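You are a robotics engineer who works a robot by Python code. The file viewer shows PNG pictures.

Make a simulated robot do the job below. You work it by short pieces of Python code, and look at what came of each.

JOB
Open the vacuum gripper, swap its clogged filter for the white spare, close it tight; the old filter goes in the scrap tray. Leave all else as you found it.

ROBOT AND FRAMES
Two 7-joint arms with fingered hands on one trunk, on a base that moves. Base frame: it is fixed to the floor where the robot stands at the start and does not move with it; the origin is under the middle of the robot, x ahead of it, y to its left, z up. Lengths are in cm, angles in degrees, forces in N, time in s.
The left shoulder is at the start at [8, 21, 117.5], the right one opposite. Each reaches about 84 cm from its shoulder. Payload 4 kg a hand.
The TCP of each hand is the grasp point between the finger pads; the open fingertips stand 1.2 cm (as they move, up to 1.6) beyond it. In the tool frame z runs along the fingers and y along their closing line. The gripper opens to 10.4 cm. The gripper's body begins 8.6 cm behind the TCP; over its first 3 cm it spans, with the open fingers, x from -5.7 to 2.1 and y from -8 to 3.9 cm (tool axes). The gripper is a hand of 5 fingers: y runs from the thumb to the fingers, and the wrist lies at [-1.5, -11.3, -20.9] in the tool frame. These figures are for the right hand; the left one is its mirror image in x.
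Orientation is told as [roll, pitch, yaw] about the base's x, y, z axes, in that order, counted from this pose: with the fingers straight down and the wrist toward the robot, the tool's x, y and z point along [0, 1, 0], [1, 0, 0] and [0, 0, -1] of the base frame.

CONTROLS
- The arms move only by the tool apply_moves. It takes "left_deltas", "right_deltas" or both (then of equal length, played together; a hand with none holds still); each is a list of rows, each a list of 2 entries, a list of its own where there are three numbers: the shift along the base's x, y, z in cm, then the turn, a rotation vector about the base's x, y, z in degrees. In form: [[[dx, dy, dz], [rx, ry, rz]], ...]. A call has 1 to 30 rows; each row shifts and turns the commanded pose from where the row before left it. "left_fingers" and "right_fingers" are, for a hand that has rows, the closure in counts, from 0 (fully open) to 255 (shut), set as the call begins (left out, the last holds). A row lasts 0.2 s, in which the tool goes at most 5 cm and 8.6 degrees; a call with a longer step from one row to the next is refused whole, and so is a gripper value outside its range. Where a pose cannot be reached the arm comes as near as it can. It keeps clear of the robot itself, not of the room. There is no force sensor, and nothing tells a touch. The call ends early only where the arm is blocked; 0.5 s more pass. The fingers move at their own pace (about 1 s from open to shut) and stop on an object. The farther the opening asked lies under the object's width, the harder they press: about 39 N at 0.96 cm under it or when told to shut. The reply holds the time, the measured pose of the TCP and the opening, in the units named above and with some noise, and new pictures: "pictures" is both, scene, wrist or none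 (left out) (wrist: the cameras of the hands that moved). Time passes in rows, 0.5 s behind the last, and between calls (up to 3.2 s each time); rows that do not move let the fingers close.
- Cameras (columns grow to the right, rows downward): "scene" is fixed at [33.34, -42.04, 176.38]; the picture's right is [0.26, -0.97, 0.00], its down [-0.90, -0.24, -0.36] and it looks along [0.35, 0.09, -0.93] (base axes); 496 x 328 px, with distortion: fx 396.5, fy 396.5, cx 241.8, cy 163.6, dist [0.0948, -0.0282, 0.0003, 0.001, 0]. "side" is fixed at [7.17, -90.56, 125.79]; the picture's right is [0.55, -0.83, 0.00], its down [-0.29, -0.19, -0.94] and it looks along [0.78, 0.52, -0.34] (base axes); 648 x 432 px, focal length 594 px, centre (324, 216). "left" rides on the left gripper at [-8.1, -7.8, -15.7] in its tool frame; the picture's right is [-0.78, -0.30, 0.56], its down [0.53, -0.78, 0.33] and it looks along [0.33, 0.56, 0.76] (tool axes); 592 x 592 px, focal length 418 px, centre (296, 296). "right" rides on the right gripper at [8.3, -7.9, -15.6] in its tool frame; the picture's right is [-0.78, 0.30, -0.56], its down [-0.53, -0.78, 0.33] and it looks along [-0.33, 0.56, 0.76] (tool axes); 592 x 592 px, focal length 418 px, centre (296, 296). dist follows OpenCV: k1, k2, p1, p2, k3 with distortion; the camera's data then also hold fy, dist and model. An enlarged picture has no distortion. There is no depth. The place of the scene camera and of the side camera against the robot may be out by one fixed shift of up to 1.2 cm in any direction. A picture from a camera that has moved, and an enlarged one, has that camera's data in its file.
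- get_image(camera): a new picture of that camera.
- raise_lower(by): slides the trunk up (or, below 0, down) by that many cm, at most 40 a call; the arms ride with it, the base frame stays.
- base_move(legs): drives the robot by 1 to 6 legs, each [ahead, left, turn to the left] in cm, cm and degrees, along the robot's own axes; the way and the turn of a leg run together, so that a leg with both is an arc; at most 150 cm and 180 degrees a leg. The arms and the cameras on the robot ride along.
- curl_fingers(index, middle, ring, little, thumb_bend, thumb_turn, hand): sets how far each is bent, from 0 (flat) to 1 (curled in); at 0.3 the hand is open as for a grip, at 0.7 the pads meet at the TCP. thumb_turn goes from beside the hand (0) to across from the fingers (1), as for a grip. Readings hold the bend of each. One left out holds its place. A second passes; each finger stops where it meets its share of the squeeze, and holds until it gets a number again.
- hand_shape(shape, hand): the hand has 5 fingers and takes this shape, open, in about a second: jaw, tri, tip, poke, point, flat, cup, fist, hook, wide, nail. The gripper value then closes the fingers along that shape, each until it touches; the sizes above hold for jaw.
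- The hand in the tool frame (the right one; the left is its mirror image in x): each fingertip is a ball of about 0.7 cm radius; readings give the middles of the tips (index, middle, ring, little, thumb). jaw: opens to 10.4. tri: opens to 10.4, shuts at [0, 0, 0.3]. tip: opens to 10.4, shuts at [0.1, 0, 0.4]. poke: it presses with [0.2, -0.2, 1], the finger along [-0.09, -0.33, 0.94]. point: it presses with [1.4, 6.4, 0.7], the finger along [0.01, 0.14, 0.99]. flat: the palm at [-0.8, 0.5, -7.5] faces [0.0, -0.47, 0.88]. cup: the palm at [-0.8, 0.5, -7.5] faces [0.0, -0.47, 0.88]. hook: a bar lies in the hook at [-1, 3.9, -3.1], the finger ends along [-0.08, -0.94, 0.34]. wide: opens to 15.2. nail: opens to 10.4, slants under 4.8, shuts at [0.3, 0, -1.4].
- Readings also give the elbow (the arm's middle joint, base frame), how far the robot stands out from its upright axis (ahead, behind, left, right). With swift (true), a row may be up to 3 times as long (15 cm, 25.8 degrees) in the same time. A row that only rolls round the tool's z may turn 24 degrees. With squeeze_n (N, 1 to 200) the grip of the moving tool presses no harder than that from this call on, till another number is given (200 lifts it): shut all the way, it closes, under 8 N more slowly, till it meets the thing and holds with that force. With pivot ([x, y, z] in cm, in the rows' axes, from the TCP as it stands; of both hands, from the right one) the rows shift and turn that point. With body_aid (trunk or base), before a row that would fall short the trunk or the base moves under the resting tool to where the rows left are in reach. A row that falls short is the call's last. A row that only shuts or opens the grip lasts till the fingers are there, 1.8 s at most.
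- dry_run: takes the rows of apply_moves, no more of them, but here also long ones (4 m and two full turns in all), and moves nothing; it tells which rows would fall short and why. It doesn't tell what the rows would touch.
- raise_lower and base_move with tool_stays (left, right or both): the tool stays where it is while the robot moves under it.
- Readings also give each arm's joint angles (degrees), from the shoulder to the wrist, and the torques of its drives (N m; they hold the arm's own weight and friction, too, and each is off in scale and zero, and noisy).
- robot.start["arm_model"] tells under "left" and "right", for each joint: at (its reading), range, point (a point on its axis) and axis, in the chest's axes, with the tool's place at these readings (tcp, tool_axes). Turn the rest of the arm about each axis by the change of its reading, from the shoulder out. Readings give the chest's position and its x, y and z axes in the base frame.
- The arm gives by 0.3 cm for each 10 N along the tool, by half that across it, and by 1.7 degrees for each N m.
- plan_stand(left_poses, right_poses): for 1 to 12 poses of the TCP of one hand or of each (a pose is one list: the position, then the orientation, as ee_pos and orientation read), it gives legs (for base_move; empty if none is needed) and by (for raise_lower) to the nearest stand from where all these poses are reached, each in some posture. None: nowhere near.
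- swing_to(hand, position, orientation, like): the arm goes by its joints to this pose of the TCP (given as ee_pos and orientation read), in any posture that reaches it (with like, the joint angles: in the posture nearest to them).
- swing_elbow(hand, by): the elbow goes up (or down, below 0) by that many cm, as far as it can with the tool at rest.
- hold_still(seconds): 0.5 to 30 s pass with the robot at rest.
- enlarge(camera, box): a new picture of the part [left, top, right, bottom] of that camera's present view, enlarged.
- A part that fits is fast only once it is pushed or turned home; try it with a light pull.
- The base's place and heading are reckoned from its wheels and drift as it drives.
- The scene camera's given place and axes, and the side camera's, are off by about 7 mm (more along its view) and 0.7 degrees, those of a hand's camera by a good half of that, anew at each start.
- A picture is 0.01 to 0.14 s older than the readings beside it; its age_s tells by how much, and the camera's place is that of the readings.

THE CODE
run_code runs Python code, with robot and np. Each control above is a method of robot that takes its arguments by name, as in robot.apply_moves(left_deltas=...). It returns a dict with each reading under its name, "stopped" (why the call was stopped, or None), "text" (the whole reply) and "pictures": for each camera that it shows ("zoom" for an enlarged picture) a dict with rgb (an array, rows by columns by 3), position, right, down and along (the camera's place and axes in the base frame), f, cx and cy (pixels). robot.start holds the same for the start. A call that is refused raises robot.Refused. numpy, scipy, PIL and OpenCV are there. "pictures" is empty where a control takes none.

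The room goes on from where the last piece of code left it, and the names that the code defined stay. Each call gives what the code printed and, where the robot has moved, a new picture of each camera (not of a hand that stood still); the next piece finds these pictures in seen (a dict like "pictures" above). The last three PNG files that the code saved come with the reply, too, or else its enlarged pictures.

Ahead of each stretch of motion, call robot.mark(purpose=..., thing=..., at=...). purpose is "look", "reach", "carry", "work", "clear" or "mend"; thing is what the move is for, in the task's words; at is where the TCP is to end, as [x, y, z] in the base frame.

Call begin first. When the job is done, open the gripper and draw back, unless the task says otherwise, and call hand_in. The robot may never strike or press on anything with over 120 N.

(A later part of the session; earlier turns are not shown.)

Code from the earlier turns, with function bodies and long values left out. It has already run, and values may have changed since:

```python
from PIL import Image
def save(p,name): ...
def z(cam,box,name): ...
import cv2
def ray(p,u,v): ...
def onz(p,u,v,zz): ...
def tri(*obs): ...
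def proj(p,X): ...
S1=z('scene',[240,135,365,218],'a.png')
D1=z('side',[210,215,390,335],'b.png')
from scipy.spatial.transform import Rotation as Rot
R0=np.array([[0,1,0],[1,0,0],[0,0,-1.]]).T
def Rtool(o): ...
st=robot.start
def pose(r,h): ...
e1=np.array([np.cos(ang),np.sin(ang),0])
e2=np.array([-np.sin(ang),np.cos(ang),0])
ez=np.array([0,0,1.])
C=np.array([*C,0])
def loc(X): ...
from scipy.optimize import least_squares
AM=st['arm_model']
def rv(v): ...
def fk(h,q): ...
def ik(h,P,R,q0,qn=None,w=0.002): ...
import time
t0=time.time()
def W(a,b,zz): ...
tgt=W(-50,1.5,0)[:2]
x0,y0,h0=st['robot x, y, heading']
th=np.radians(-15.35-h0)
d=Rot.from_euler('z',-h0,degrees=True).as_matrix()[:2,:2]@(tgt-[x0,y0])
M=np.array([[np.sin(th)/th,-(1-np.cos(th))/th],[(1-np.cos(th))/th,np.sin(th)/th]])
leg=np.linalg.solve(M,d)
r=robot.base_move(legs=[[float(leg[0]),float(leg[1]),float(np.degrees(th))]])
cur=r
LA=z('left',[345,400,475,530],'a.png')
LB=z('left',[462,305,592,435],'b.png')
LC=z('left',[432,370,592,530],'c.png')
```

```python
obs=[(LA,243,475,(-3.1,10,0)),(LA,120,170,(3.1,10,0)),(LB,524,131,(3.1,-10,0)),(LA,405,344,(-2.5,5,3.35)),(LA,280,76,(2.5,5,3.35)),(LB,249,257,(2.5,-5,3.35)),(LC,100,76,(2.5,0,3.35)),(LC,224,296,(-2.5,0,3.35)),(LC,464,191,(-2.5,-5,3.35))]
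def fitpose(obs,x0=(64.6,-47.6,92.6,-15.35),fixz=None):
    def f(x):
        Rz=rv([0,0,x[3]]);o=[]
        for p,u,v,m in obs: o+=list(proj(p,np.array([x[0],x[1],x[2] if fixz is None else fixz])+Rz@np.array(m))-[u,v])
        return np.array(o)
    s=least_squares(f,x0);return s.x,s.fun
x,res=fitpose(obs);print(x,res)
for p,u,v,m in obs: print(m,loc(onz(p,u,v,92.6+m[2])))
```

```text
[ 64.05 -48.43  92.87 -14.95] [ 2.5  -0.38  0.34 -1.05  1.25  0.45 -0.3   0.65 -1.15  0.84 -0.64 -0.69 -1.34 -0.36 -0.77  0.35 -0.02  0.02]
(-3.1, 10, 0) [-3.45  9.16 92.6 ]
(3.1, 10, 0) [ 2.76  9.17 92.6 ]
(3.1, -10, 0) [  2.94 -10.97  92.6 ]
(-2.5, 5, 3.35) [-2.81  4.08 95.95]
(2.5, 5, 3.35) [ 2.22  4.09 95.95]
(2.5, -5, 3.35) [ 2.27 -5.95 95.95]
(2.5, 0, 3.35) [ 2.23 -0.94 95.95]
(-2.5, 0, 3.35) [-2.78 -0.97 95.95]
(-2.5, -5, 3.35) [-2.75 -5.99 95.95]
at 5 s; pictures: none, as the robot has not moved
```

```python
C=np.array([64.05,-48.43,0]);HEAD=-14.95
e1=rv([0,0,HEAD])[:,0];e2=rv([0,0,HEAD])[:,1]
RW=rv([0,0,HEAD])
def O(yaw=0,pitch=0,roll=0): return rv([0,0,HEAD+yaw])@rv([0,pitch,0])@rv([roll,0,0])@R0
cmd={h:[pose(cur,h)[0],pose(cur,h)[1]] for h in('left','right')}
def rvec(R): return Rot.from_matrix(R).as_rotvec(degrees=True)
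def plan(h,wps,v=3.0,w=7.5,smooth=2,n=None,ease=True):
    Ps=[cmd[h][0]]+[np.array(p,float) for p,_ in wps];Rs=[cmd[h][1]]
    for _,R in wps: Rs.append(Rs[-1] if R is None else R)
    for _ in range(smooth if len(Ps)>2 else 0):
        nP=[Ps[0]];nR=[Rs[0]]
        for i in range(len(Ps)-1):
            L=np.linalg.norm(Ps[i+1]-Ps[i]);a=min(0.25,2.5/max(L,1e-6));dr=rvec(Rs[i+1]@Rs[i].T)
            for s in ([a] if i>0 else [])+([1-a] if i<len(Ps)-2 else []):
                nP.append(Ps[i]+s*(Ps[i+1]-Ps[i]));nR.append(rv(s*dr)@Rs[i])
        Ps=nP+[Ps[-1]];Rs=nR+[Rs[-1]]
    T=[0]
    for i in range(len(Ps)-1): T.append(T[-1]+max(np.linalg.norm(Ps[i+1]-Ps[i])/v,np.linalg.norm(rvec(Rs[i+1]@Rs[i].T))/w,1e-6))
    T=np.array(T)
    if n is None: n=int(np.ceil(T[-1]+(1.8 if ease and T[-1]>1.5 else 0)))
    n=max(n,1);wt=np.ones(n)
    if ease and n>=5: wt[0]=0.45;wt[-1]=0.3;wt[-2]=0.7;wt[1]=0.85
    elif ease and n>=3: wt[0]=0.6;wt[-1]=0.5
    ts=np.cumsum(wt)/wt.sum()*T[-1];out=[]
    for t in ts:
        i=min(np.searchsorted(T,t,side='right')-1,len(Ps)-2);s=(t-T[i])/(T[i+1]-T[i])
        out.append((Ps[i]+s*(Ps[i+1]-Ps[i]),rv(s*rvec(Rs[i+1]@Rs[i].T))@Rs[i]))
    return out
def rows(h,poses):
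    P,R=cmd[h];o=[]
    for p,Rr in poses:
        o.append([[float(x) for x in p-P],[float(x) for x in rvec(Rr@R.T)]]);P,R=p,Rr
    return o
def state(h,r=None):
    r=r or cur;P,R=pose(r,h);eu=Rot.from_matrix(RW.T@R@R0.T).as_euler('xyz',degrees=True)
    return f"{h} t={r['t']} loc={loc(P)} rpy={eu} err={RW.T@(P-cmd[h][0])} rerr={RW.T@rvec(R@cmd[h][1].T)} w={r[h+'_grip_width']} q={r[h+'_joint angles']}"
def play(L=None,Rr=None,lf=None,rf=None,quiet=False,**kw):
    global cur
    a={}
    if L is not None and Rr is not None:
        n=max(len(L),len(Rr));L=L+[L[-1]]*(n-len(L));Rr=Rr+[Rr[-1]]*(n-len(Rr))
    if L is not None: a['left_deltas']=rows('left',L)
    if Rr is not None: a['right_deltas']=rows('right',Rr)
    if lf is not None: a['left_fingers']=int(lf)
    if rf is not None: a['right_fingers']=int(rf)
    cur=robot.apply_moves(**a,**kw)
    if L is not None: cmd['left']=list(L[-1])
    if Rr is not None: cmd['right']=list(Rr[-1])
    if cur['stopped']: print('STOPPED',cur['stopped'])
    if not quiet:
        if L is not None: print(state('left'))
        if Rr is not None: print(state('right'))
    return cur
def mark(p,t,at): robot.mark(purpose=p,thing=t,at=[round(float(x),1) for x in at])
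tg=W(-3.1,10,99.5)
mark('reach','near left nut of the vacuum gripper',tg)
cur=robot.hand_shape(shape='tri',hand='left')
print(cur['left_fingertips'],cur['left_bend'],cur['left_grip_width'])
play(L=plan('left',[(tg,O(-30))]),lf=150)
print(cur['left_fingertips'],cur['left_bend'],cur['left_elbow'])
```

```text
[[-0.84, 5.83, 0.34], [0.95, 5.89, 0.44], [2.42, -0.75, -5.15], [3.74, -0.89, -5.56], [0.03, -5.91, 0.22]] [0.31, 0.3, 0.93, 0.92, 0.3, 0.97] 10.19
left t=8.5 loc=[-3.17 10.26 99.53] rpy=[  0.    -0.1  -29.95] err=[-0.07  0.26  0.03] rerr=[-0.05 -0.09  0.05] w=4.24 q=[-33.4, 22.5, 23.7, 112.1, 4.1, -97.7, -19.9]
[[-0.91, 2.92, 0.33], [0.87, 2.82, 0.33], [2.49, -0.7, -5.51], [3.67, -0.91, -6.22], [0.03, -2.97, 0.32]] [0.53, 0.54, 0.95, 0.96, 0.53, 1.0] [36.17, -22.25, 98.76]
at 9 s; pictures: scene, left, side
```

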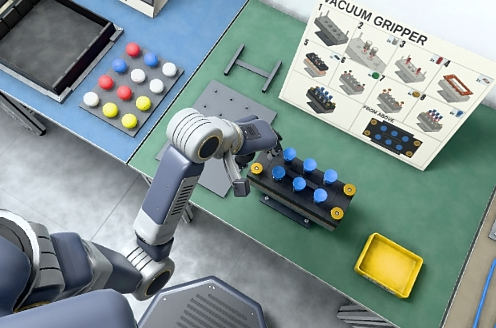

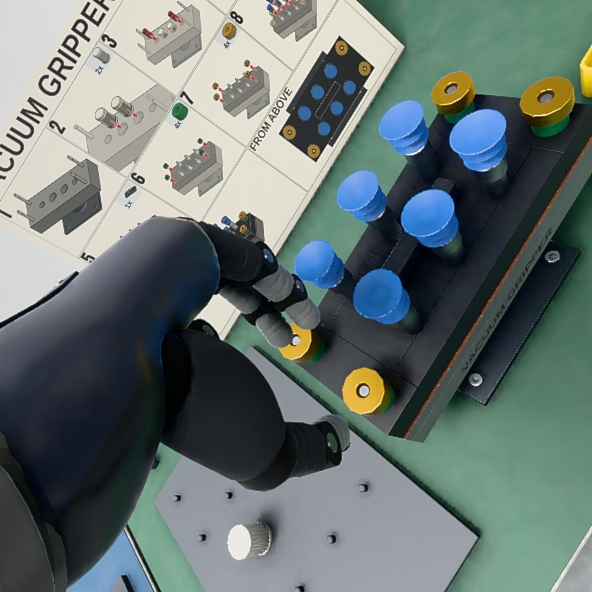

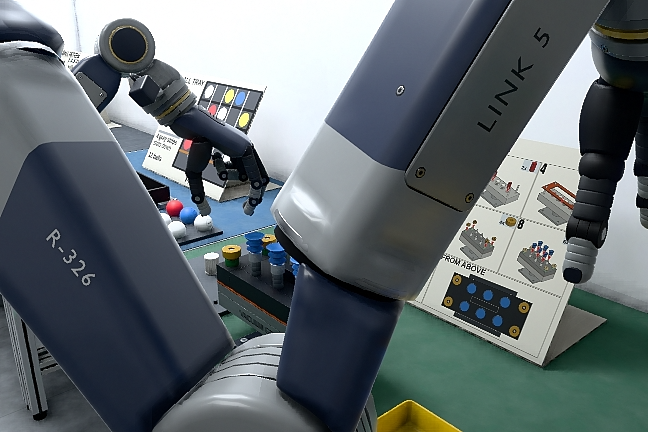

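```python
def circ(c,r,n=48,R=None):
    a=np.linspace(0,2*np.pi,n);X=np.stack([r*np.cos(a),r*np.sin(a),0*a],1)
    return np.array(c)+(X if R is None else X@R.T)
def show(p,name,curves=(),tips=None,gam=1.0,s=1.5,pts=()):
    im=cv2.resize(np.ascontiguousarray(p['rgb']).astype('uint8'),None,fx=s,fy=s,interpolation=cv2.INTER_CUBIC)
    if gam!=1: im=(255*(im/255.)**gam).astype('uint8')
    def px(X): return np.round(((proj(p,X)+0.5)*s-0.5)*16).astype(np.int32)
    for c in curves: cv2.polylines(im,[px(c)],False,(255,0,0),1,cv2.LINE_AA,4)
    for X in pts: cv2.circle(im,tuple(int(x) for x in px(X)),40,(255,0,255),-1,cv2.LINE_AA,4)
    for h in ([] if tips is None else [tips]):
        P,R=pose(cur,h)
        for i in (0,1,4):
            X=P+R@cur[h+'_fingertips'][i];d=X-p['position'];d/=np.linalg.norm(d)
            a=np.cross(d,[0.3,0.1,1]);a/=np.linalg.norm(a)
            cv2.polylines(im,[px(circ(X,0.7,R=np.stack([a,np.cross(d,a),d],1)))],False,(0,255,0),1,cv2.LINE_AA,4)
    Image.fromarray(im).save(name)
def zoom(cam,box): return robot.enlarge(camera=cam,box=[int(b) for b in box])['pictures']['zoom']
ZN=92.8
def model(ZN=92.8):
    return [circ(W(a,b,ZN),rr) for a in(-3.1,3.1) for b in(-10,10) for rr in(1.3,0.42)]+[circ(W(a,b,ZN+3.35),1.35) for a in(-2.5,2.5) for b in(-5,0,5)]
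LD=zoom('left',[240,260,440,460]);show(LD,'a.png',model(),'left',s=1)
LE=zoom('left',[370,40,590,260]);show(LE,'b.png',model(),'left',s=1)
DA=zoom('side',[150,140,330,280]);show(DA,'c.png',[],'left',gam=0.7)
```

```text
at 9 s; pictures: a.png, b.png, c.png
```

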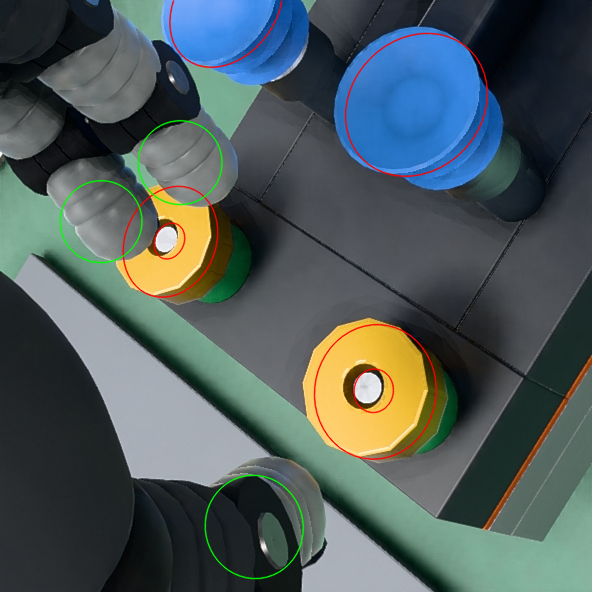

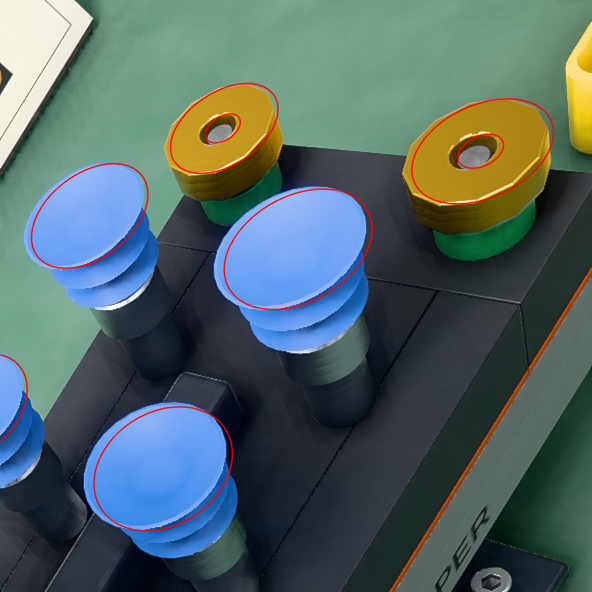

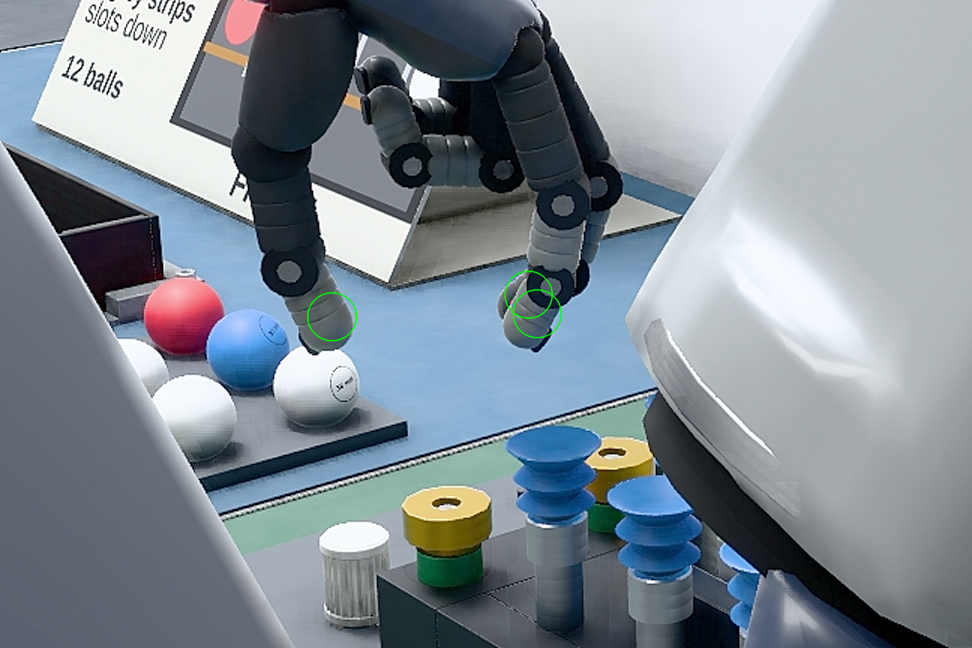

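```python
OBS=[]  # (camname, picture, u, v, kind, point, sigma_px)
HC=3.35
for p,u,v,m in obs: OBS.append(('left',p,u,v,'m',m,1.5))
for p,u,v,m in [(LD,363,386,(-3.1,10,0)),(LD,163,238,(3.1,10,0)),(LD,408,100,(-2.5,5,HC)),(LE,220,128,(3.1,-10,0)),(LE,475,152,(-3.1,-10,0)),(LE,86,216,(2.5,-5,HC)),(LE,291,248,(-2.5,-5,HC)),(LE,155,466,(-2.5,0,HC))]: OBS.append(('left',p,u,v,'m',m,1.5))
MM={'nLn':(-3.1,10,0),'nLf':(3.1,10,0),'nRn':(-3.1,-10,0),'nRf':(3.1,-10,0),'c1':(-2.5,5,HC),'c2':(-2.5,0,HC),'c3':(-2.5,-5,HC),'c4':(2.5,5,HC),'c5':(2.5,0,HC),'c6':(2.5,-5,HC)}
P0={'nLn':((71,130),(77,120),(169,122)),'nLf':((123,45),(205,80),(259,72)),'nRn':((383,303),(415,304),None),'nRf':((431,212),(550,249),None),
'c1':((157,144),(160,75),(317,165)),'c2':((237,188),(241,115),(409,274)),'c3':((318,235),(331,159),(497,373)),
'c4':((200,72),(268,43),(381,120)),'c5':((279,115),(350,80),(464,220)),'c6':((360,159),(441,121),(543,317))}
for k,(a,b,c) in P0.items():
    OBS.append(('scene',S1,*a,'m',MM[k],1));OBS.append(('side',D1,*b,'m',MM[k],1))
P,R=pose(cur,'left');T=[P+R@t for t in cur['left_fingertips']]
OBS+=[('left',LD,194,163,'w',T[0],5),('left',LD,114,218,'w',T[1],5),('left',LD,270,515,'w',T[4],8),
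      ('side',DA,327/1.5,323/1.5,'w',T[4],2),('side',DA,529/1.5,323/1.5,'w',T[0],2),('side',DA,447/1.5,503/1.5,'m',MM['nLn'],1)]
CAMS=['left','right','side','scene']
def adj(p,d):
    A=np.stack([p['right'],p['down'],p['along']],1).astype(float)
    A2=A@cv2.Rodrigues(np.radians(np.array(d[3:6],float)))[0]
    q=dict(p);q['position']=np.array(p['position'])+A@d[:3];q['right'],q['down'],q['along']=A2.T;return q
def bundle(OBS,verbose=True):
    def mp(x,m): return x[:3]+cv2.Rodrigues(np.array([0,0,np.radians(x[3])]))[0]@np.array([m[0]*(1+x[5]*(abs(abs(m[0])-3.1)<.01)),m[1],x[4] if m[2]==HC else m[2]])
    def f(x):
        o=[]
        for c,p,u,v,k,m,s in OBS:
            i=CAMS.index(c);q=adj(p,x[6+6*i:12+6*i])
            o+=list((proj(q,mp(x,m) if k=='m' else m)-[u,v])/s)
        pr=np.r_[[.3]*3,[.4]*3,[.3]*3,[.4]*3,[1.2]*3,[.8]*3,[1.2]*3,[.8]*3]
        return np.r_[o,x[6:]/pr]
    s=least_squares(f,np.r_[C[0],C[1],92.8,HEAD,3.35,0,np.zeros(24)])
    cov=np.linalg.inv(s.jac.T@s.jac)
    if verbose:
        print('pose',s.x[:6],'sd',np.sqrt(np.diag(cov))[:6],'loc',loc(s.x[:3]));print(s.x[6:].reshape(4,6));print('rms',np.sqrt(np.mean(s.fun[:-24]**2)))
    return s.x,s.fun[:-24].reshape(-1,2)
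X,res=bundle(OBS);print(res[-6:]);print(res[:17].T)
```

```text
pose [ 64.14 -48.36  93.24 -15.41   3.27  -0.  ] sd [0.06 0.05 0.06 0.23 0.02 0.  ] loc [ 0.07  0.09 93.24]
[[-0.25  0.2  -0.27  0.58  0.01  0.11]
 [ 0.   -0.   -0.   -0.    0.    0.  ]
 [ 0.13 -0.28 -0.7  -0.03  0.14 -0.16]
 [ 0.21 -0.12 -0.93 -0.36  0.27 -0.33]]
rms 0.5076530265991991
[[ 0.08 -0.23]
 [ 0.42  0.52]
 [ 0.1   0.52]
 [-0.64  0.01]
 [-0.14 -0.81]
 [-0.4  -1.14]]
[[ 0.14 -0.35  1.57 -0.54 -0.49 -0.09 -0.62 -0.67 -0.09  1.64  0.42  0.08 -0.4  -0.25 -0.91 -0.44  0.36]
 [-0.18 -0.34  1.23 -0.09  0.15 -0.3  -0.36 -0.05 -0.09  0.31 -0.13 -0.01  0.19 -1.19  0.06  0.34  0.05]]
at 9 s; pictures: none, as the robot has not moved
```

```python
def setframe(X):
    global C,HEAD,e1,e2,RW,ZN,CAL
    C=np.array([X[0],X[1],0]);HEAD=X[3];RW=rv([0,0,HEAD]);e1=RW[:,0];e2=RW[:,1];ZN=X[2]
    CAL={c:X[6+6*i:12+6*i] for i,c in enumerate(CAMS)}
setframe(X)
def cz(cam,box):
    p=zoom(cam,box);q=adj(p,CAL[cam]);q['raw']=p;return q
def around(cam,Xw,half):
    p=adj(robot.get_image(camera=cam)['pictures'][cam],CAL[cam]);u,v=proj(p,Xw);H,Wd=p['rgb'].shape[:2]
    hx=half*Wd/H;u=np.clip(u,hx,Wd-hx);v=np.clip(v,half,H-half)
    return cz(cam,[u-hx,v-half,u+hx,v+half])
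def model(): return [circ(W(a,b,ZN),rr) for a in(-3.1,3.1) for b in(-10,10) for rr in(1.33,0.42)]+[circ(W(a,b,ZN+3.27),1.4) for a in(-2.5,2.5) for b in(-5,0,5)]
# re-base the commanded pose on the measured one
def rebase(h): cmd[h]=list(pose(cur,h))
rebase('left')
tg=W(-3.1,10,ZN-0.15)
mark('reach','near left nut of the vacuum gripper',tg)
play(L=plan('left',[(W(-3.1,10,ZN+3),O(-33)),(tg,None)],v=1.6))
LF=around('left',W(-3.1,10,ZN),95);show(LF,'a.png',model(),'left',s=1.3)
DB=around('side',W(-3.1,10,ZN+1),45);show(DB,'b.png',model(),'left',gam=0.7)
```

```text
left t=10.1 loc=[-3.   10.04 93.06] rpy=[  0.1    0.1  -32.79] err=[ 0.1   0.04 -0.03] rerr=[0.14 0.03 0.21] w=4.24 q=[-33.4, 14.4, 24.1, 105.9, 9.0, -85.1, -23.4]
at 10 s; pictures: scene, left, side, a.png, b.png
```

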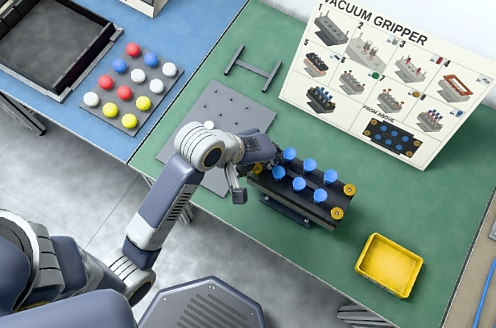

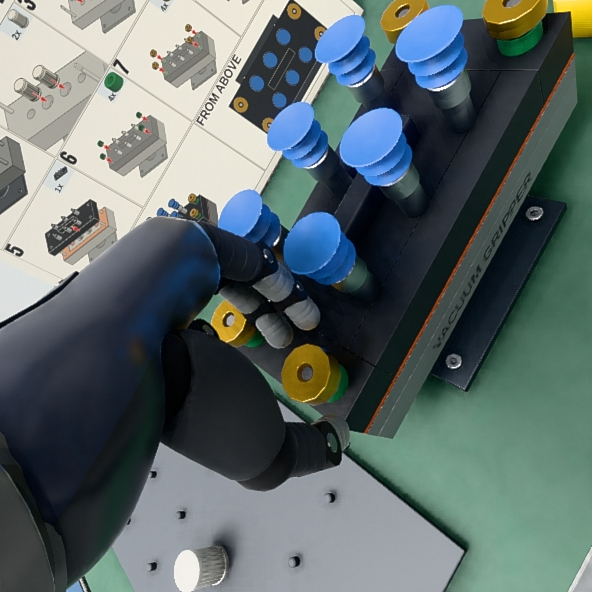

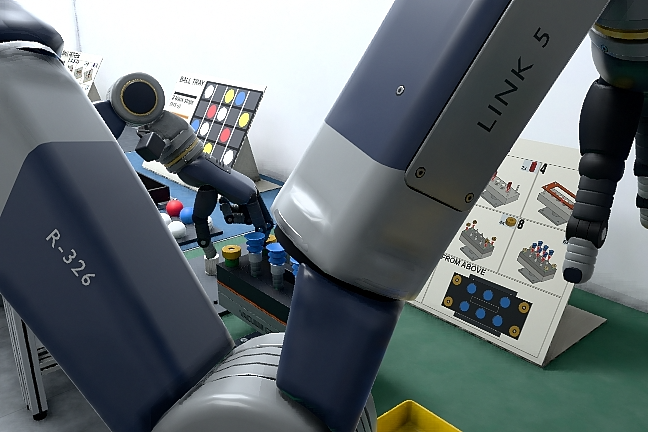

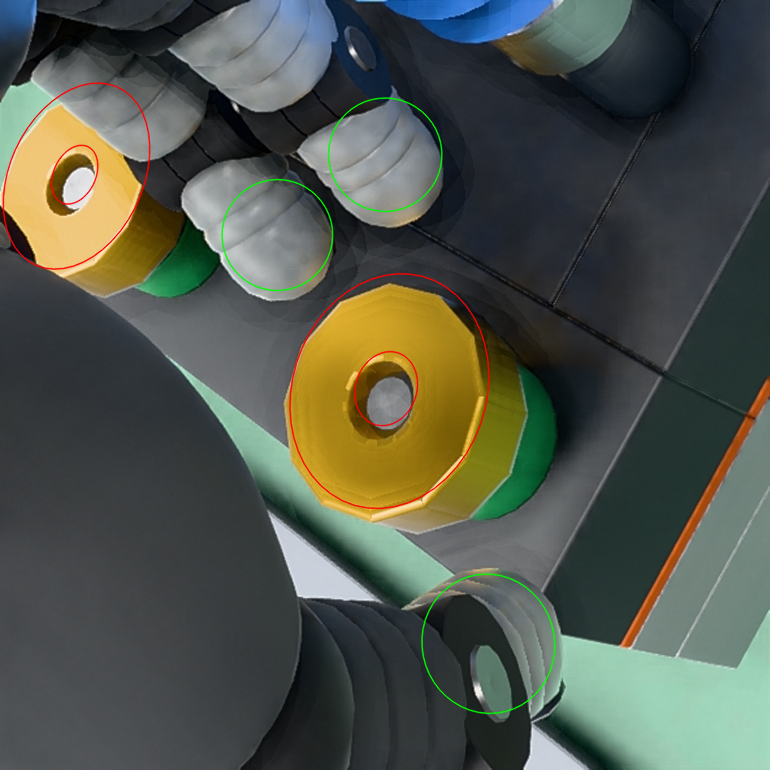

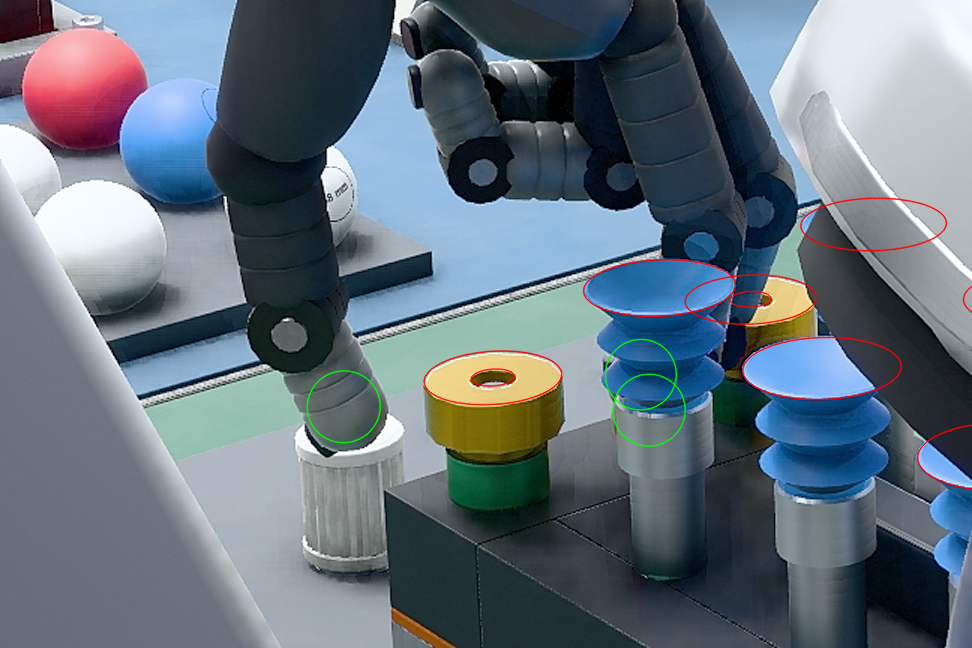

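```python
def hold(h,n=1): return [tuple(cmd[h])]*n
NL0=around('side',W(-3.1,10,ZN-0.8),36)
mark('work','near left nut: unscrew',tg)
play(L=hold('left'),lf=255,squeeze_n=20)
print(cur['left_fingertips'],cur['left_bend'],cur['left_joint torques'])
LG0=around('left',W(-3.1,10,ZN),70);show(LG0,'a.png',[],'left',s=1)
play(L=plan('left',[(tg,O(59))],w=7.5))
print(cur['left_fingertips'],cur['left_bend'],cur['left_joint torques'],cur['left_elbow'])
LG1=around('left',W(-3.1,10,ZN),70);show(LG1,'b.png',[],'left',s=1)
DB=around('side',W(-3.1,10,ZN+1),45);show(DB,'c.png',model(),'left',gam=0.7)
```

```text
left t=12.0 loc=[-3.03 10.03 93.03] rpy=[  0.1    0.1  -32.79] err=[ 0.07  0.03 -0.06] rerr=[0.14 0.03 0.21] w=1.9 q=[-33.4, 14.3, 24.1, 105.9, 9.0, -85.1, -23.3]
[[-0.89, 1.46, 0.35], [0.92, 1.52, 0.25], [2.53, -0.74, -6.09], [3.62, -0.73, -6.75], [-0.12, -1.77, 0.32]] [0.65, 0.64, 0.99, 1.0, 0.61, 1.0] [-0.24, 12.54, -0.38, 4.46, 0.02, 0.87, 0.16]
left t=15.4 loc=[-3.2  10.04 93.08] rpy=[-0.2  -0.2  59.01] err=[-0.1   0.04 -0.01] rerr=[ 0.07 -0.27  0.01] w=1.67 q=[-53.0, 28.4, 22.5, 87.7, -50.5, -106.6, 72.7]
[[-0.87, 1.47, 0.41], [0.99, 1.53, 0.38], [2.48, -0.56, -6.61], [3.67, -0.5, -7.02], [-0.06, -1.65, 0.34]] [0.64, 0.64, 1.0, 1.0, 0.62, 1.0] [-2.18, 13.38, -1.83, 3.22, -0.26, -0.06, 0.21] [34.4, -26.39, 100.02]
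at 15 s; pictures: scene, left, side, a.png, b.png, c.png
```

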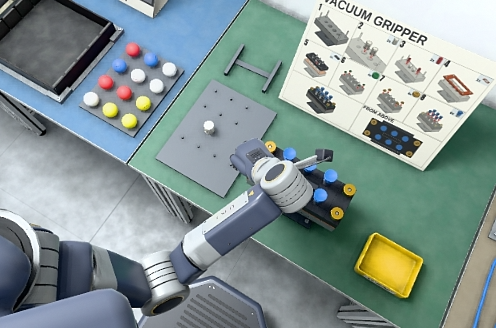

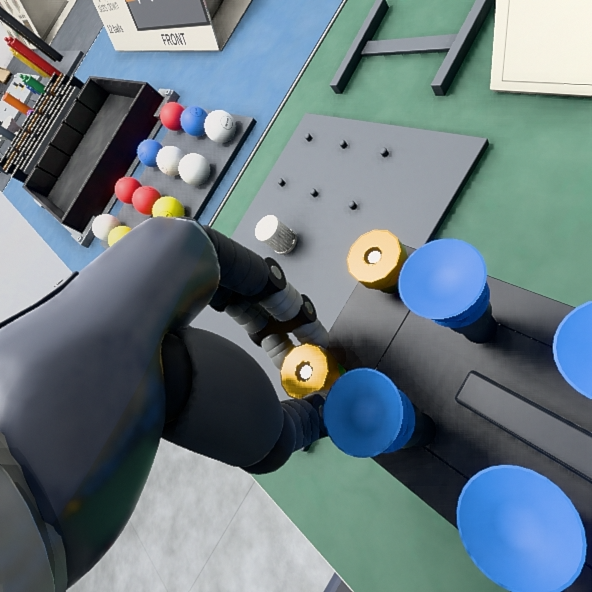

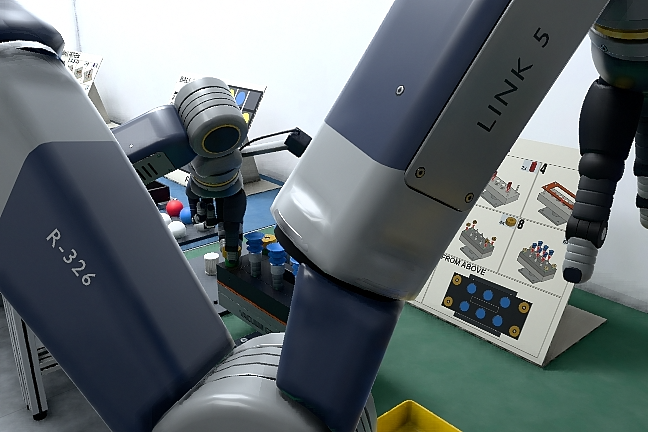

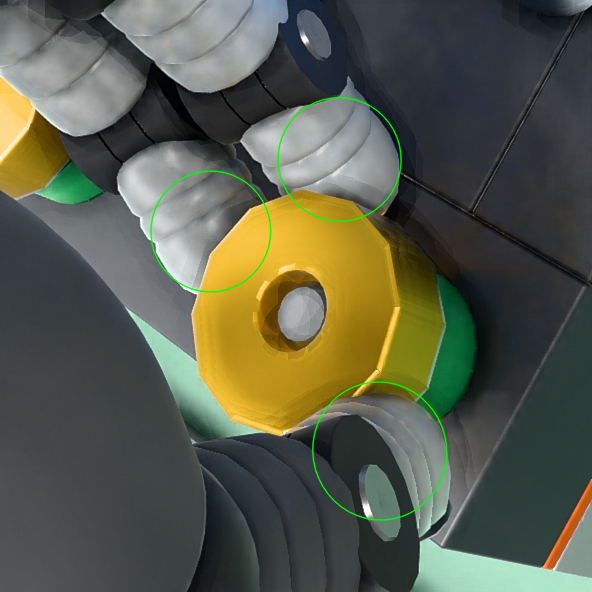

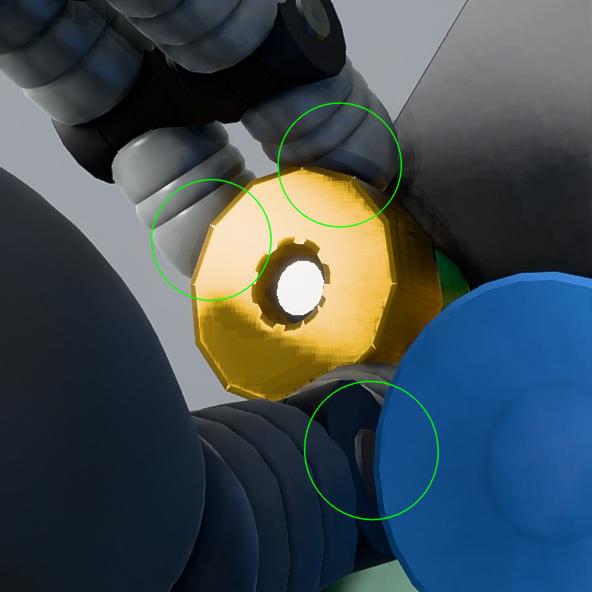

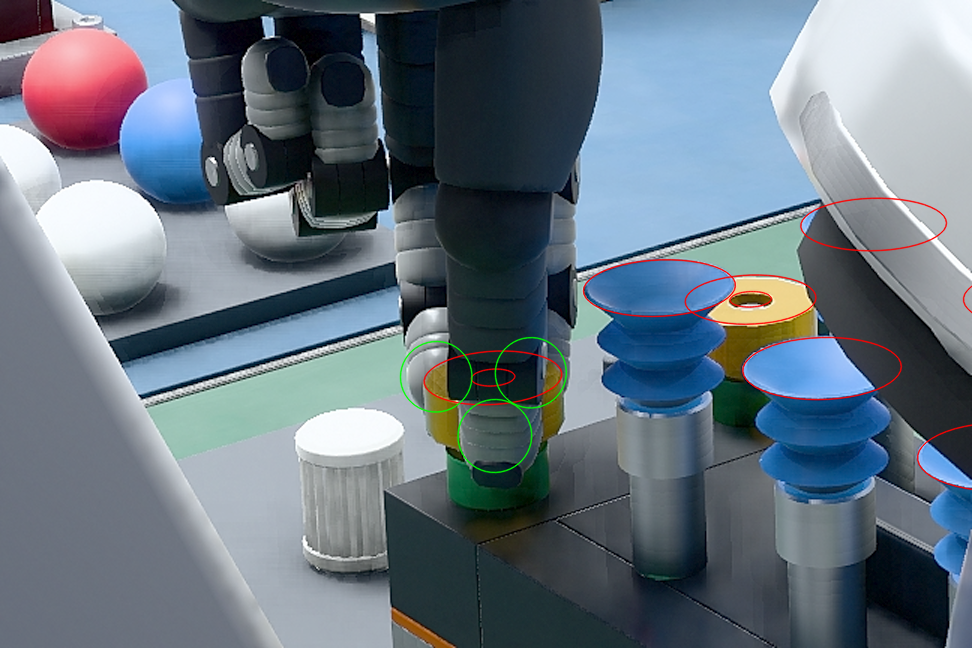

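```python
play(L=hold('left'),lf=165,quiet=True)
play(L=plan('left',[(tg,O(-33))],w=16))
print(cur['left_fingertips'])
NL1=around('side',W(-3.1,10,ZN-0.8),36)
def crop(p,Xw,hw,hh,s):
    u,v=proj(p,Xw);M=np.array([[s,0,hw*s-u*s],[0,s,hh*s-v*s]])
    return cv2.warpAffine(np.ascontiguousarray(p['rgb']).astype('uint8'),M,(int(2*hw*s),int(2*hh*s)),flags=cv2.INTER_CUBIC)
a=[crop(p,W(-3.1,10,ZN-1),75,85,4) for p in (NL0,NL1)]
Image.fromarray(np.hstack(a)).save('a.png');print(NL0['f'],NL1['f'])
LH=around('left',W(-3.1,10,ZN),50);show(LH,'b.png',[],None,s=1)
```

```text
left t=19.0 loc=[-3.24 10.03 93.03] rpy=[ -0.2    0.   -32.99] err=[-0.14  0.03 -0.06] rerr=[-0.17  0.11  0.01] w=3.68 q=[-33.1, 14.2, 24.0, 106.0, 9.5, -85.2, -23.4]
[[-0.9, 2.54, 0.48], [0.89, 2.49, 0.42], [2.56, -0.76, -5.63], [3.69, -0.84, -6.24], [0.01, -2.7, 0.34]]
3560.7 3560.7
at 19 s; pictures: scene, left, side, a.png, b.png
```

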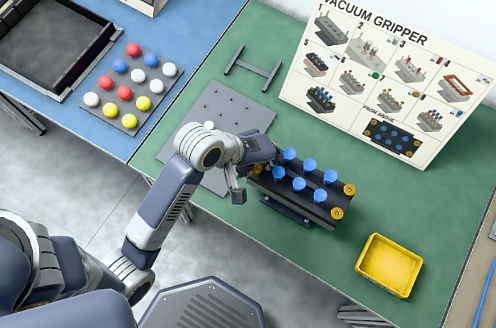

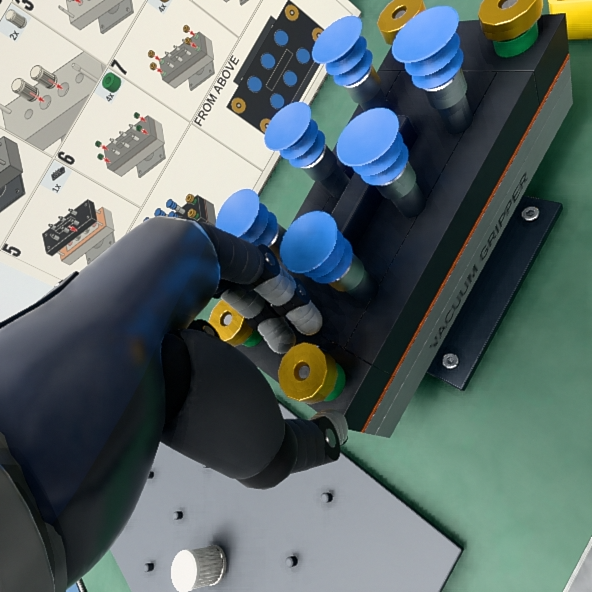

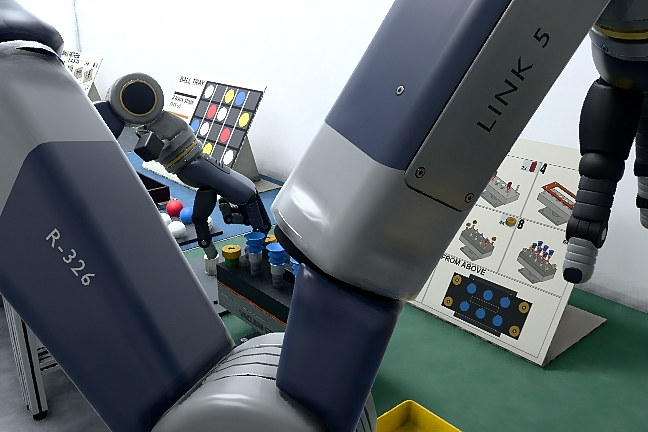

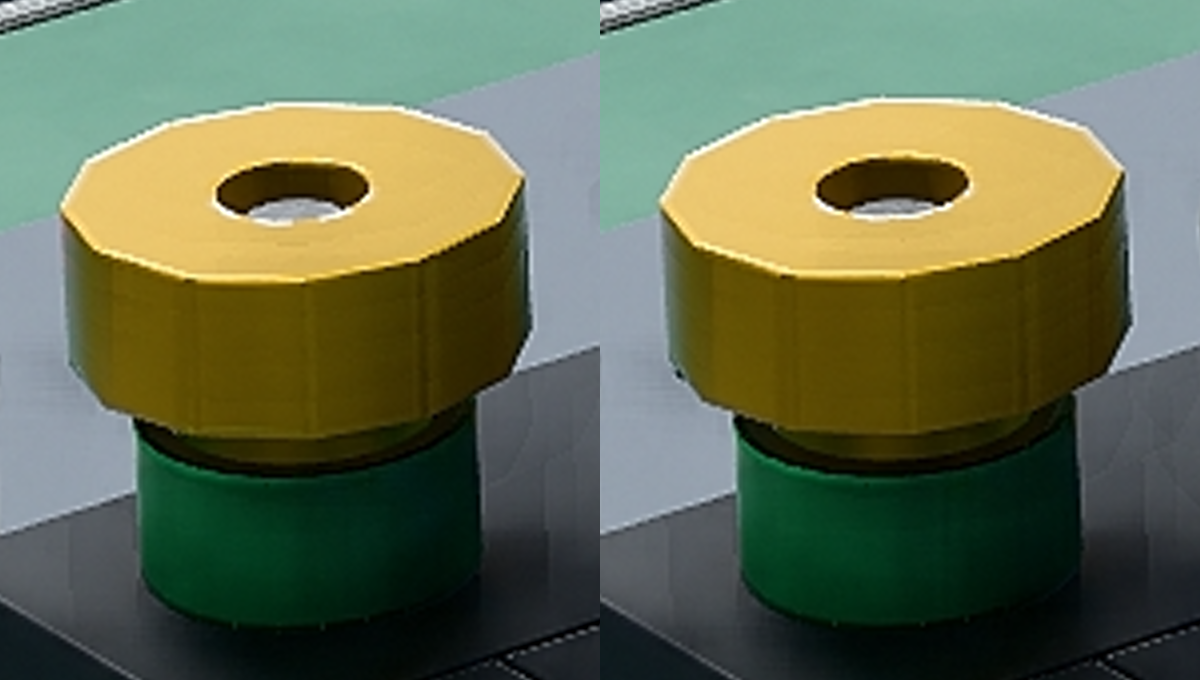

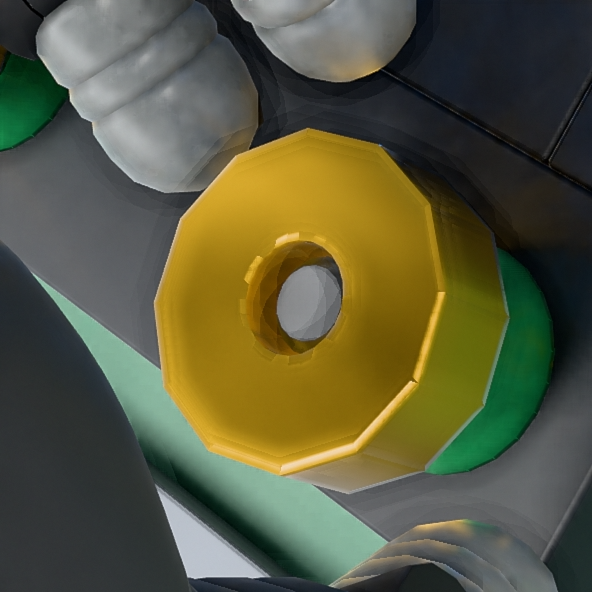

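```python
NUT={'Ln':(-3.1,10),'Lf':(3.1,10),'Rn':(-3.1,-10),'Rf':(3.1,-10)}
def fk_(h): return 'lf' if h=='left' else 'rf'
def mv(h,poses,f=None,**kw):
    a={'L':poses} if h=='left' else {'Rr':poses}
    if f is not None: a[fk_(h)]=f
    return play(**a,**kw)
def tipsz(h): return np.array(cur[h+'_fingertips'])[[0,1,4]].ravel()
t0=cur['t']
mv('left',hold('left')+plan('left',[(tg+0.03*ez,O(55)),(tg+0.3*ez,O(62))],w=8,smooth=0),255,squeeze_n=15)
print(cur['t']-t0,tipsz('left'),cur['left_joint torques'])
LG2=around('left',W(-3.1,10,ZN),50);show(LG2,'a.png',model(),None,s=1)
DB=around('side',W(-3.1,10,ZN-0.8),36);show(DB,'b.png',model(),None,gam=0.7)
```

```text
left t=23.1 loc=[-3.12  9.91 92.97] rpy=[ 0.1  -0.1  61.91] err=[-0.02 -0.09 -0.42] rerr=[ 0.14  0.04 -0.09] w=1.74 q=[-52.6, 29.6, 22.3, 86.2, -51.2, -108.1, 75.0]
4.100000000000001 [-0.87  1.35  0.37  0.9   1.6   0.35 -0.14 -1.72  0.22] [-0.74, 16.04, -1.77, 4.43, -1.0, 0.02, 0.26]
at 23 s; pictures: scene, left, side, a.png, b.png
```

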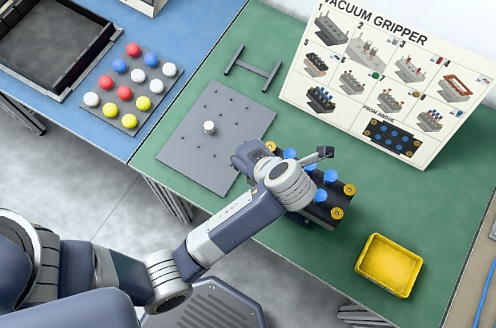

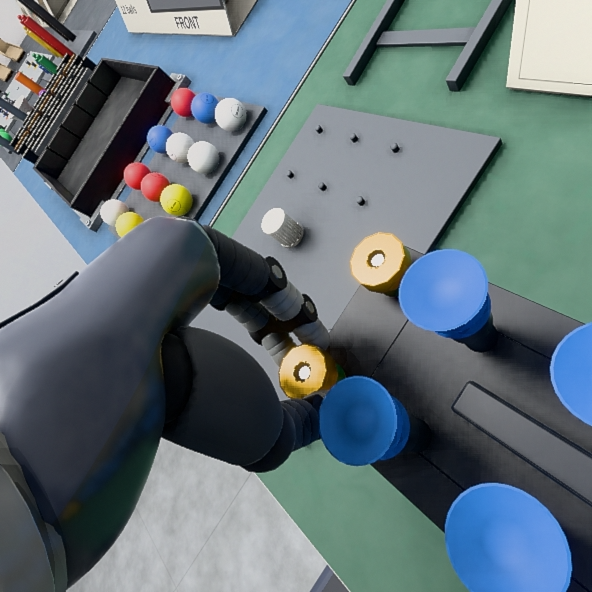

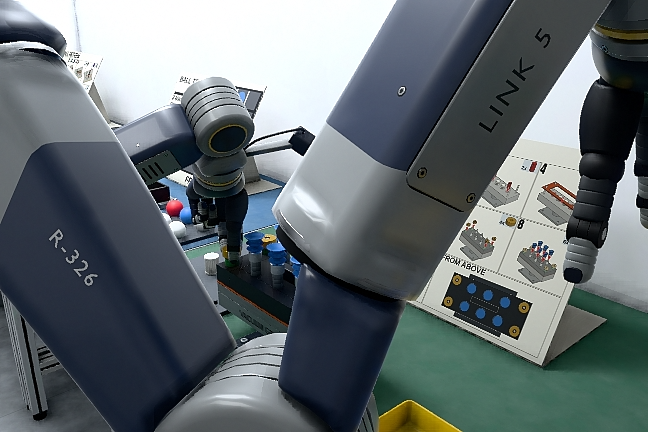

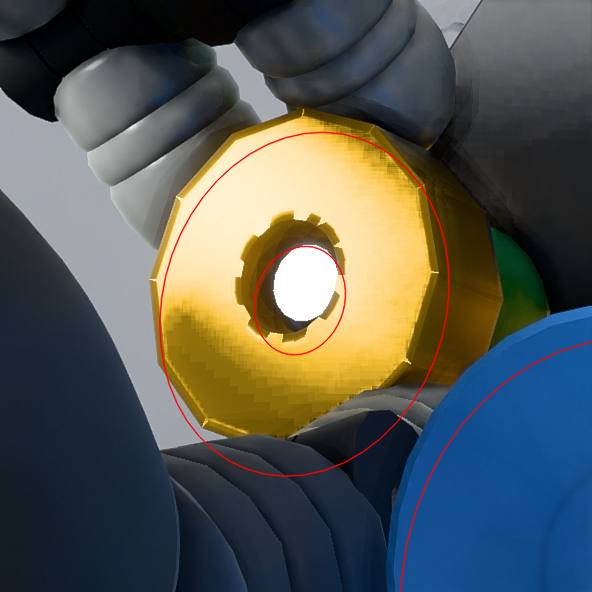

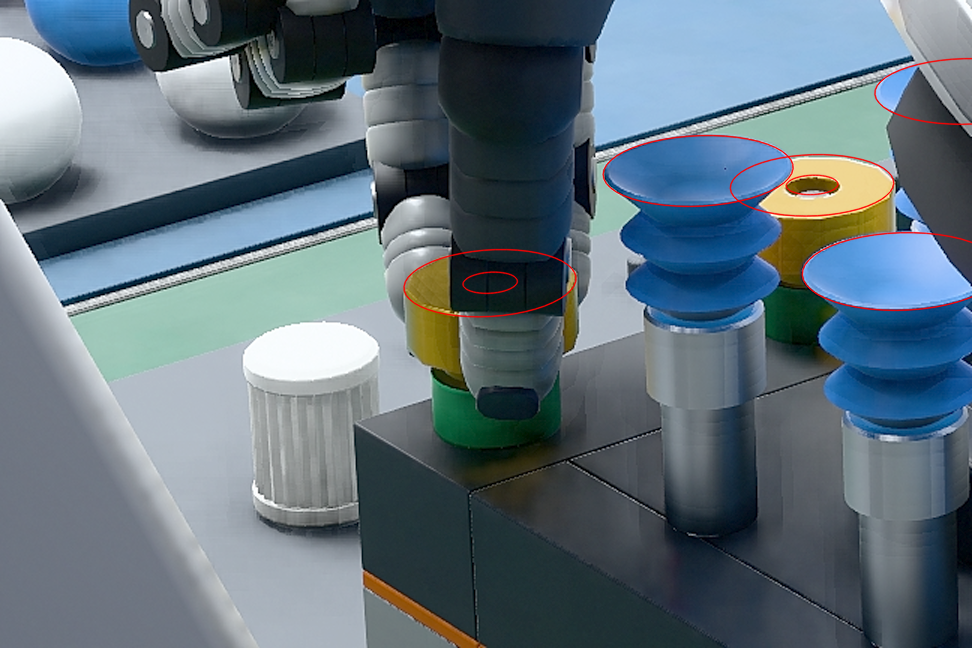

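```python
RANGE={'Ln':(-36,62),'Lf':(-49,47),'Rn':(-62,36),'Rf':(-47,49)}
turned={'Ln':92+95,'Lf':0,'Rn':0,'Rf':0}
PITCH=0.1
OFF={k:np.zeros(3) for k in NUT}
def nutP(k,dz=0): return W(*NUT[k],ZN-0.15+turned[k]/360*PITCH+dz)+RW@OFF[k]
def errz(h): return cur[h+'_ee_pos'][2]-cmd[h][0][2]
def back(h,k,yaw):
    mv(h,hold(h)+plan(h,[(nutP(k),O(yaw))],w=18),168,quiet=True)
def unstroke(h,k,pull=0.28,sq=15):
    a,b=RANGE[k];turned[k]+=b-a
    mv(h,hold(h)+plan(h,[(nutP(k),O(b-8)),(nutP(k,pull),O(b))],w=8,smooth=0),255,squeeze_n=sq,quiet=True)
    e=RW.T@(pose(cur,h)[0]-cmd[h][0])
    print(k,turned[k],'t',cur['t'],'err',e,'w',cur[h+'_grip_width'],tipsz(h),cur['stopped'])
    return e[2]
mont=[]
for i in range(4):
    back('left','Ln',RANGE['Ln'][0])
    mont.append(crop(around('side',W(-3.1,10,ZN-0.8),36),W(-3.1,10,ZN-1),75,85,2))
    if unstroke('left','Ln')>-0.13: break
Image.fromarray(np.hstack([crop(NL0,W(-3.1,10,ZN-1),75,85,2)]+mont)).save('a.png')
LG2=around('left',W(-3.1,10,ZN),50);show(LG2,'b.png',model(),None,s=1)
```

```text
Ln 285 t 30.4 err [-0.08  0.07 -0.19] w 1.78 [-0.89  1.46  0.34  0.85  1.54  0.32 -0.14 -1.78  0.31] None
Ln 383 t 37.7 err [ 0.04 -0.05 -0.32] w 1.77 [-0.83  1.39  0.38  0.94  1.49  0.36  0.05 -1.84  0.21] None
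Ln 481 t 45.3 err [-0.03  0.03 -0.25] w 1.79 [-0.87  1.54  0.4   0.9   1.57  0.35 -0.16 -1.74  0.33] None
Ln 579 t 52.2 err [-0.02  0.03 -0.25] w 1.49 [-0.88  1.53  0.49  1.04  1.55  0.37  0.03 -1.79  0.27] None
at 52 s; pictures: scene, side, a.png, b.png
```

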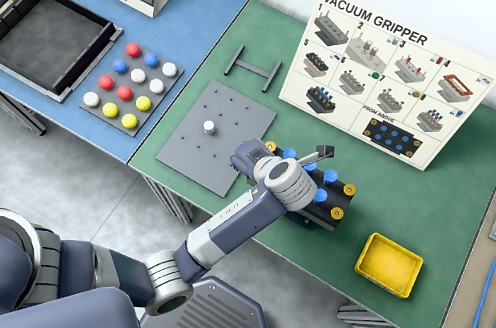

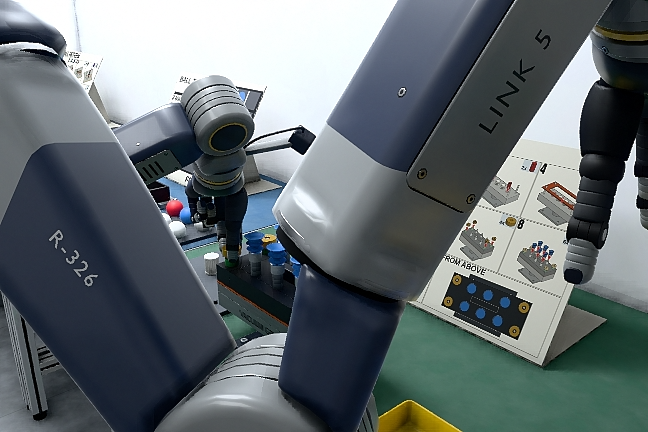

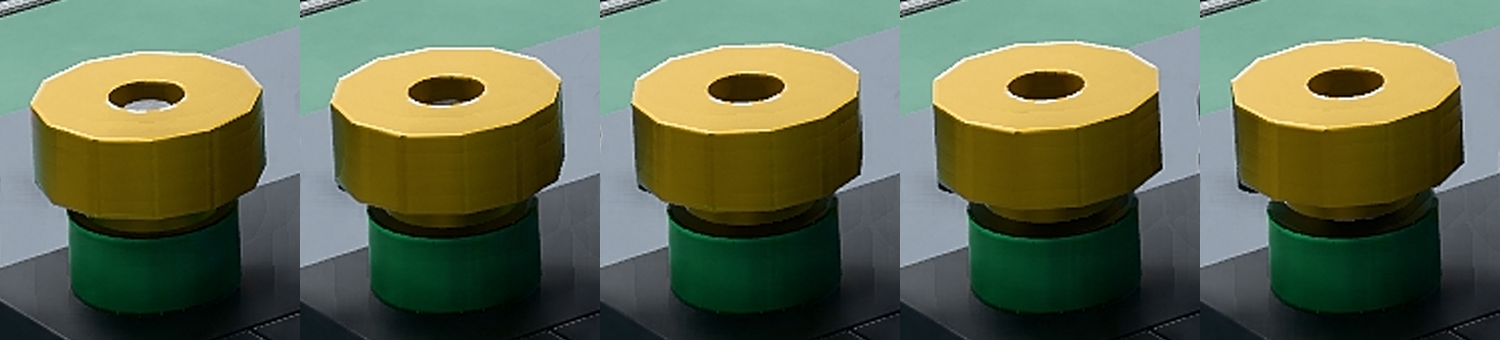

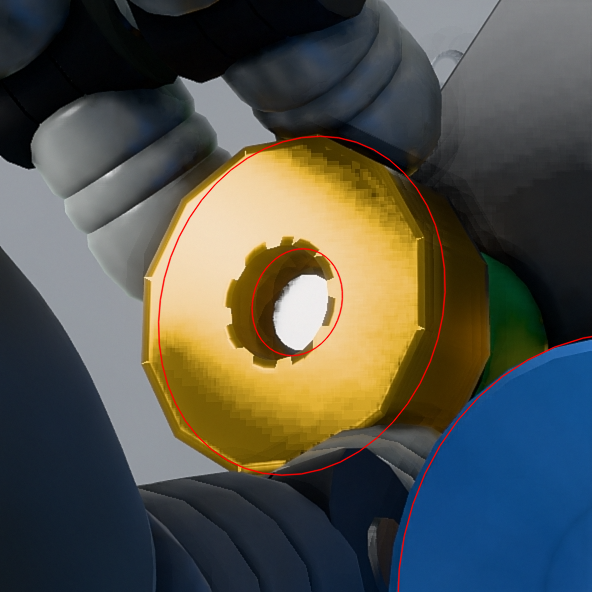

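```python
PITCH=0.125
mont=[]
for i in range(5):
    back('left','Ln',RANGE['Ln'][0])
    mont.append(crop(around('side',W(-3.1,10,ZN-0.8),36),W(-3.1,10,ZN-0.8),75,85,2))
    if unstroke('left','Ln',pull=0.3)>-0.13: break
Image.fromarray(np.hstack(mont)).save('a.png')
LG2=around('left',W(-3.1,10,ZN),50);show(LG2,'b.png',model(),None,s=1)
```

```text
Ln 677 t 59.7 err [-0.11 -0.02 -0.48] w 1.8 [-0.85  1.47  0.34  0.88  1.47  0.4  -0.1  -1.71  0.2 ] None
Ln 775 t 67.3 err [-0.04  0.05 -0.51] w 1.73 [-1.01  1.47  0.42  0.89  1.6   0.46  0.02 -1.69  0.3 ] None
Ln 873 t 74.5 err [ 0.16  0.07 -0.46] w 1.81 [-0.93  1.53  0.37  0.81  1.56  0.36 -0.1  -1.67  0.23] None
Ln 971 t 81.6 err [ 0.12  0.17 -0.49] w 1.68 [-0.88  1.3   0.38  0.83  1.52  0.45 -0.05 -1.77  0.29] None
Ln 1069 t 89.0 err [-0.01  0.04 -0.5 ] w 1.52 [-0.87  1.45  0.42  0.92  1.47  0.37 -0.14 -1.84  0.31] None
at 89 s; pictures: scene, side, a.png, b.png
```

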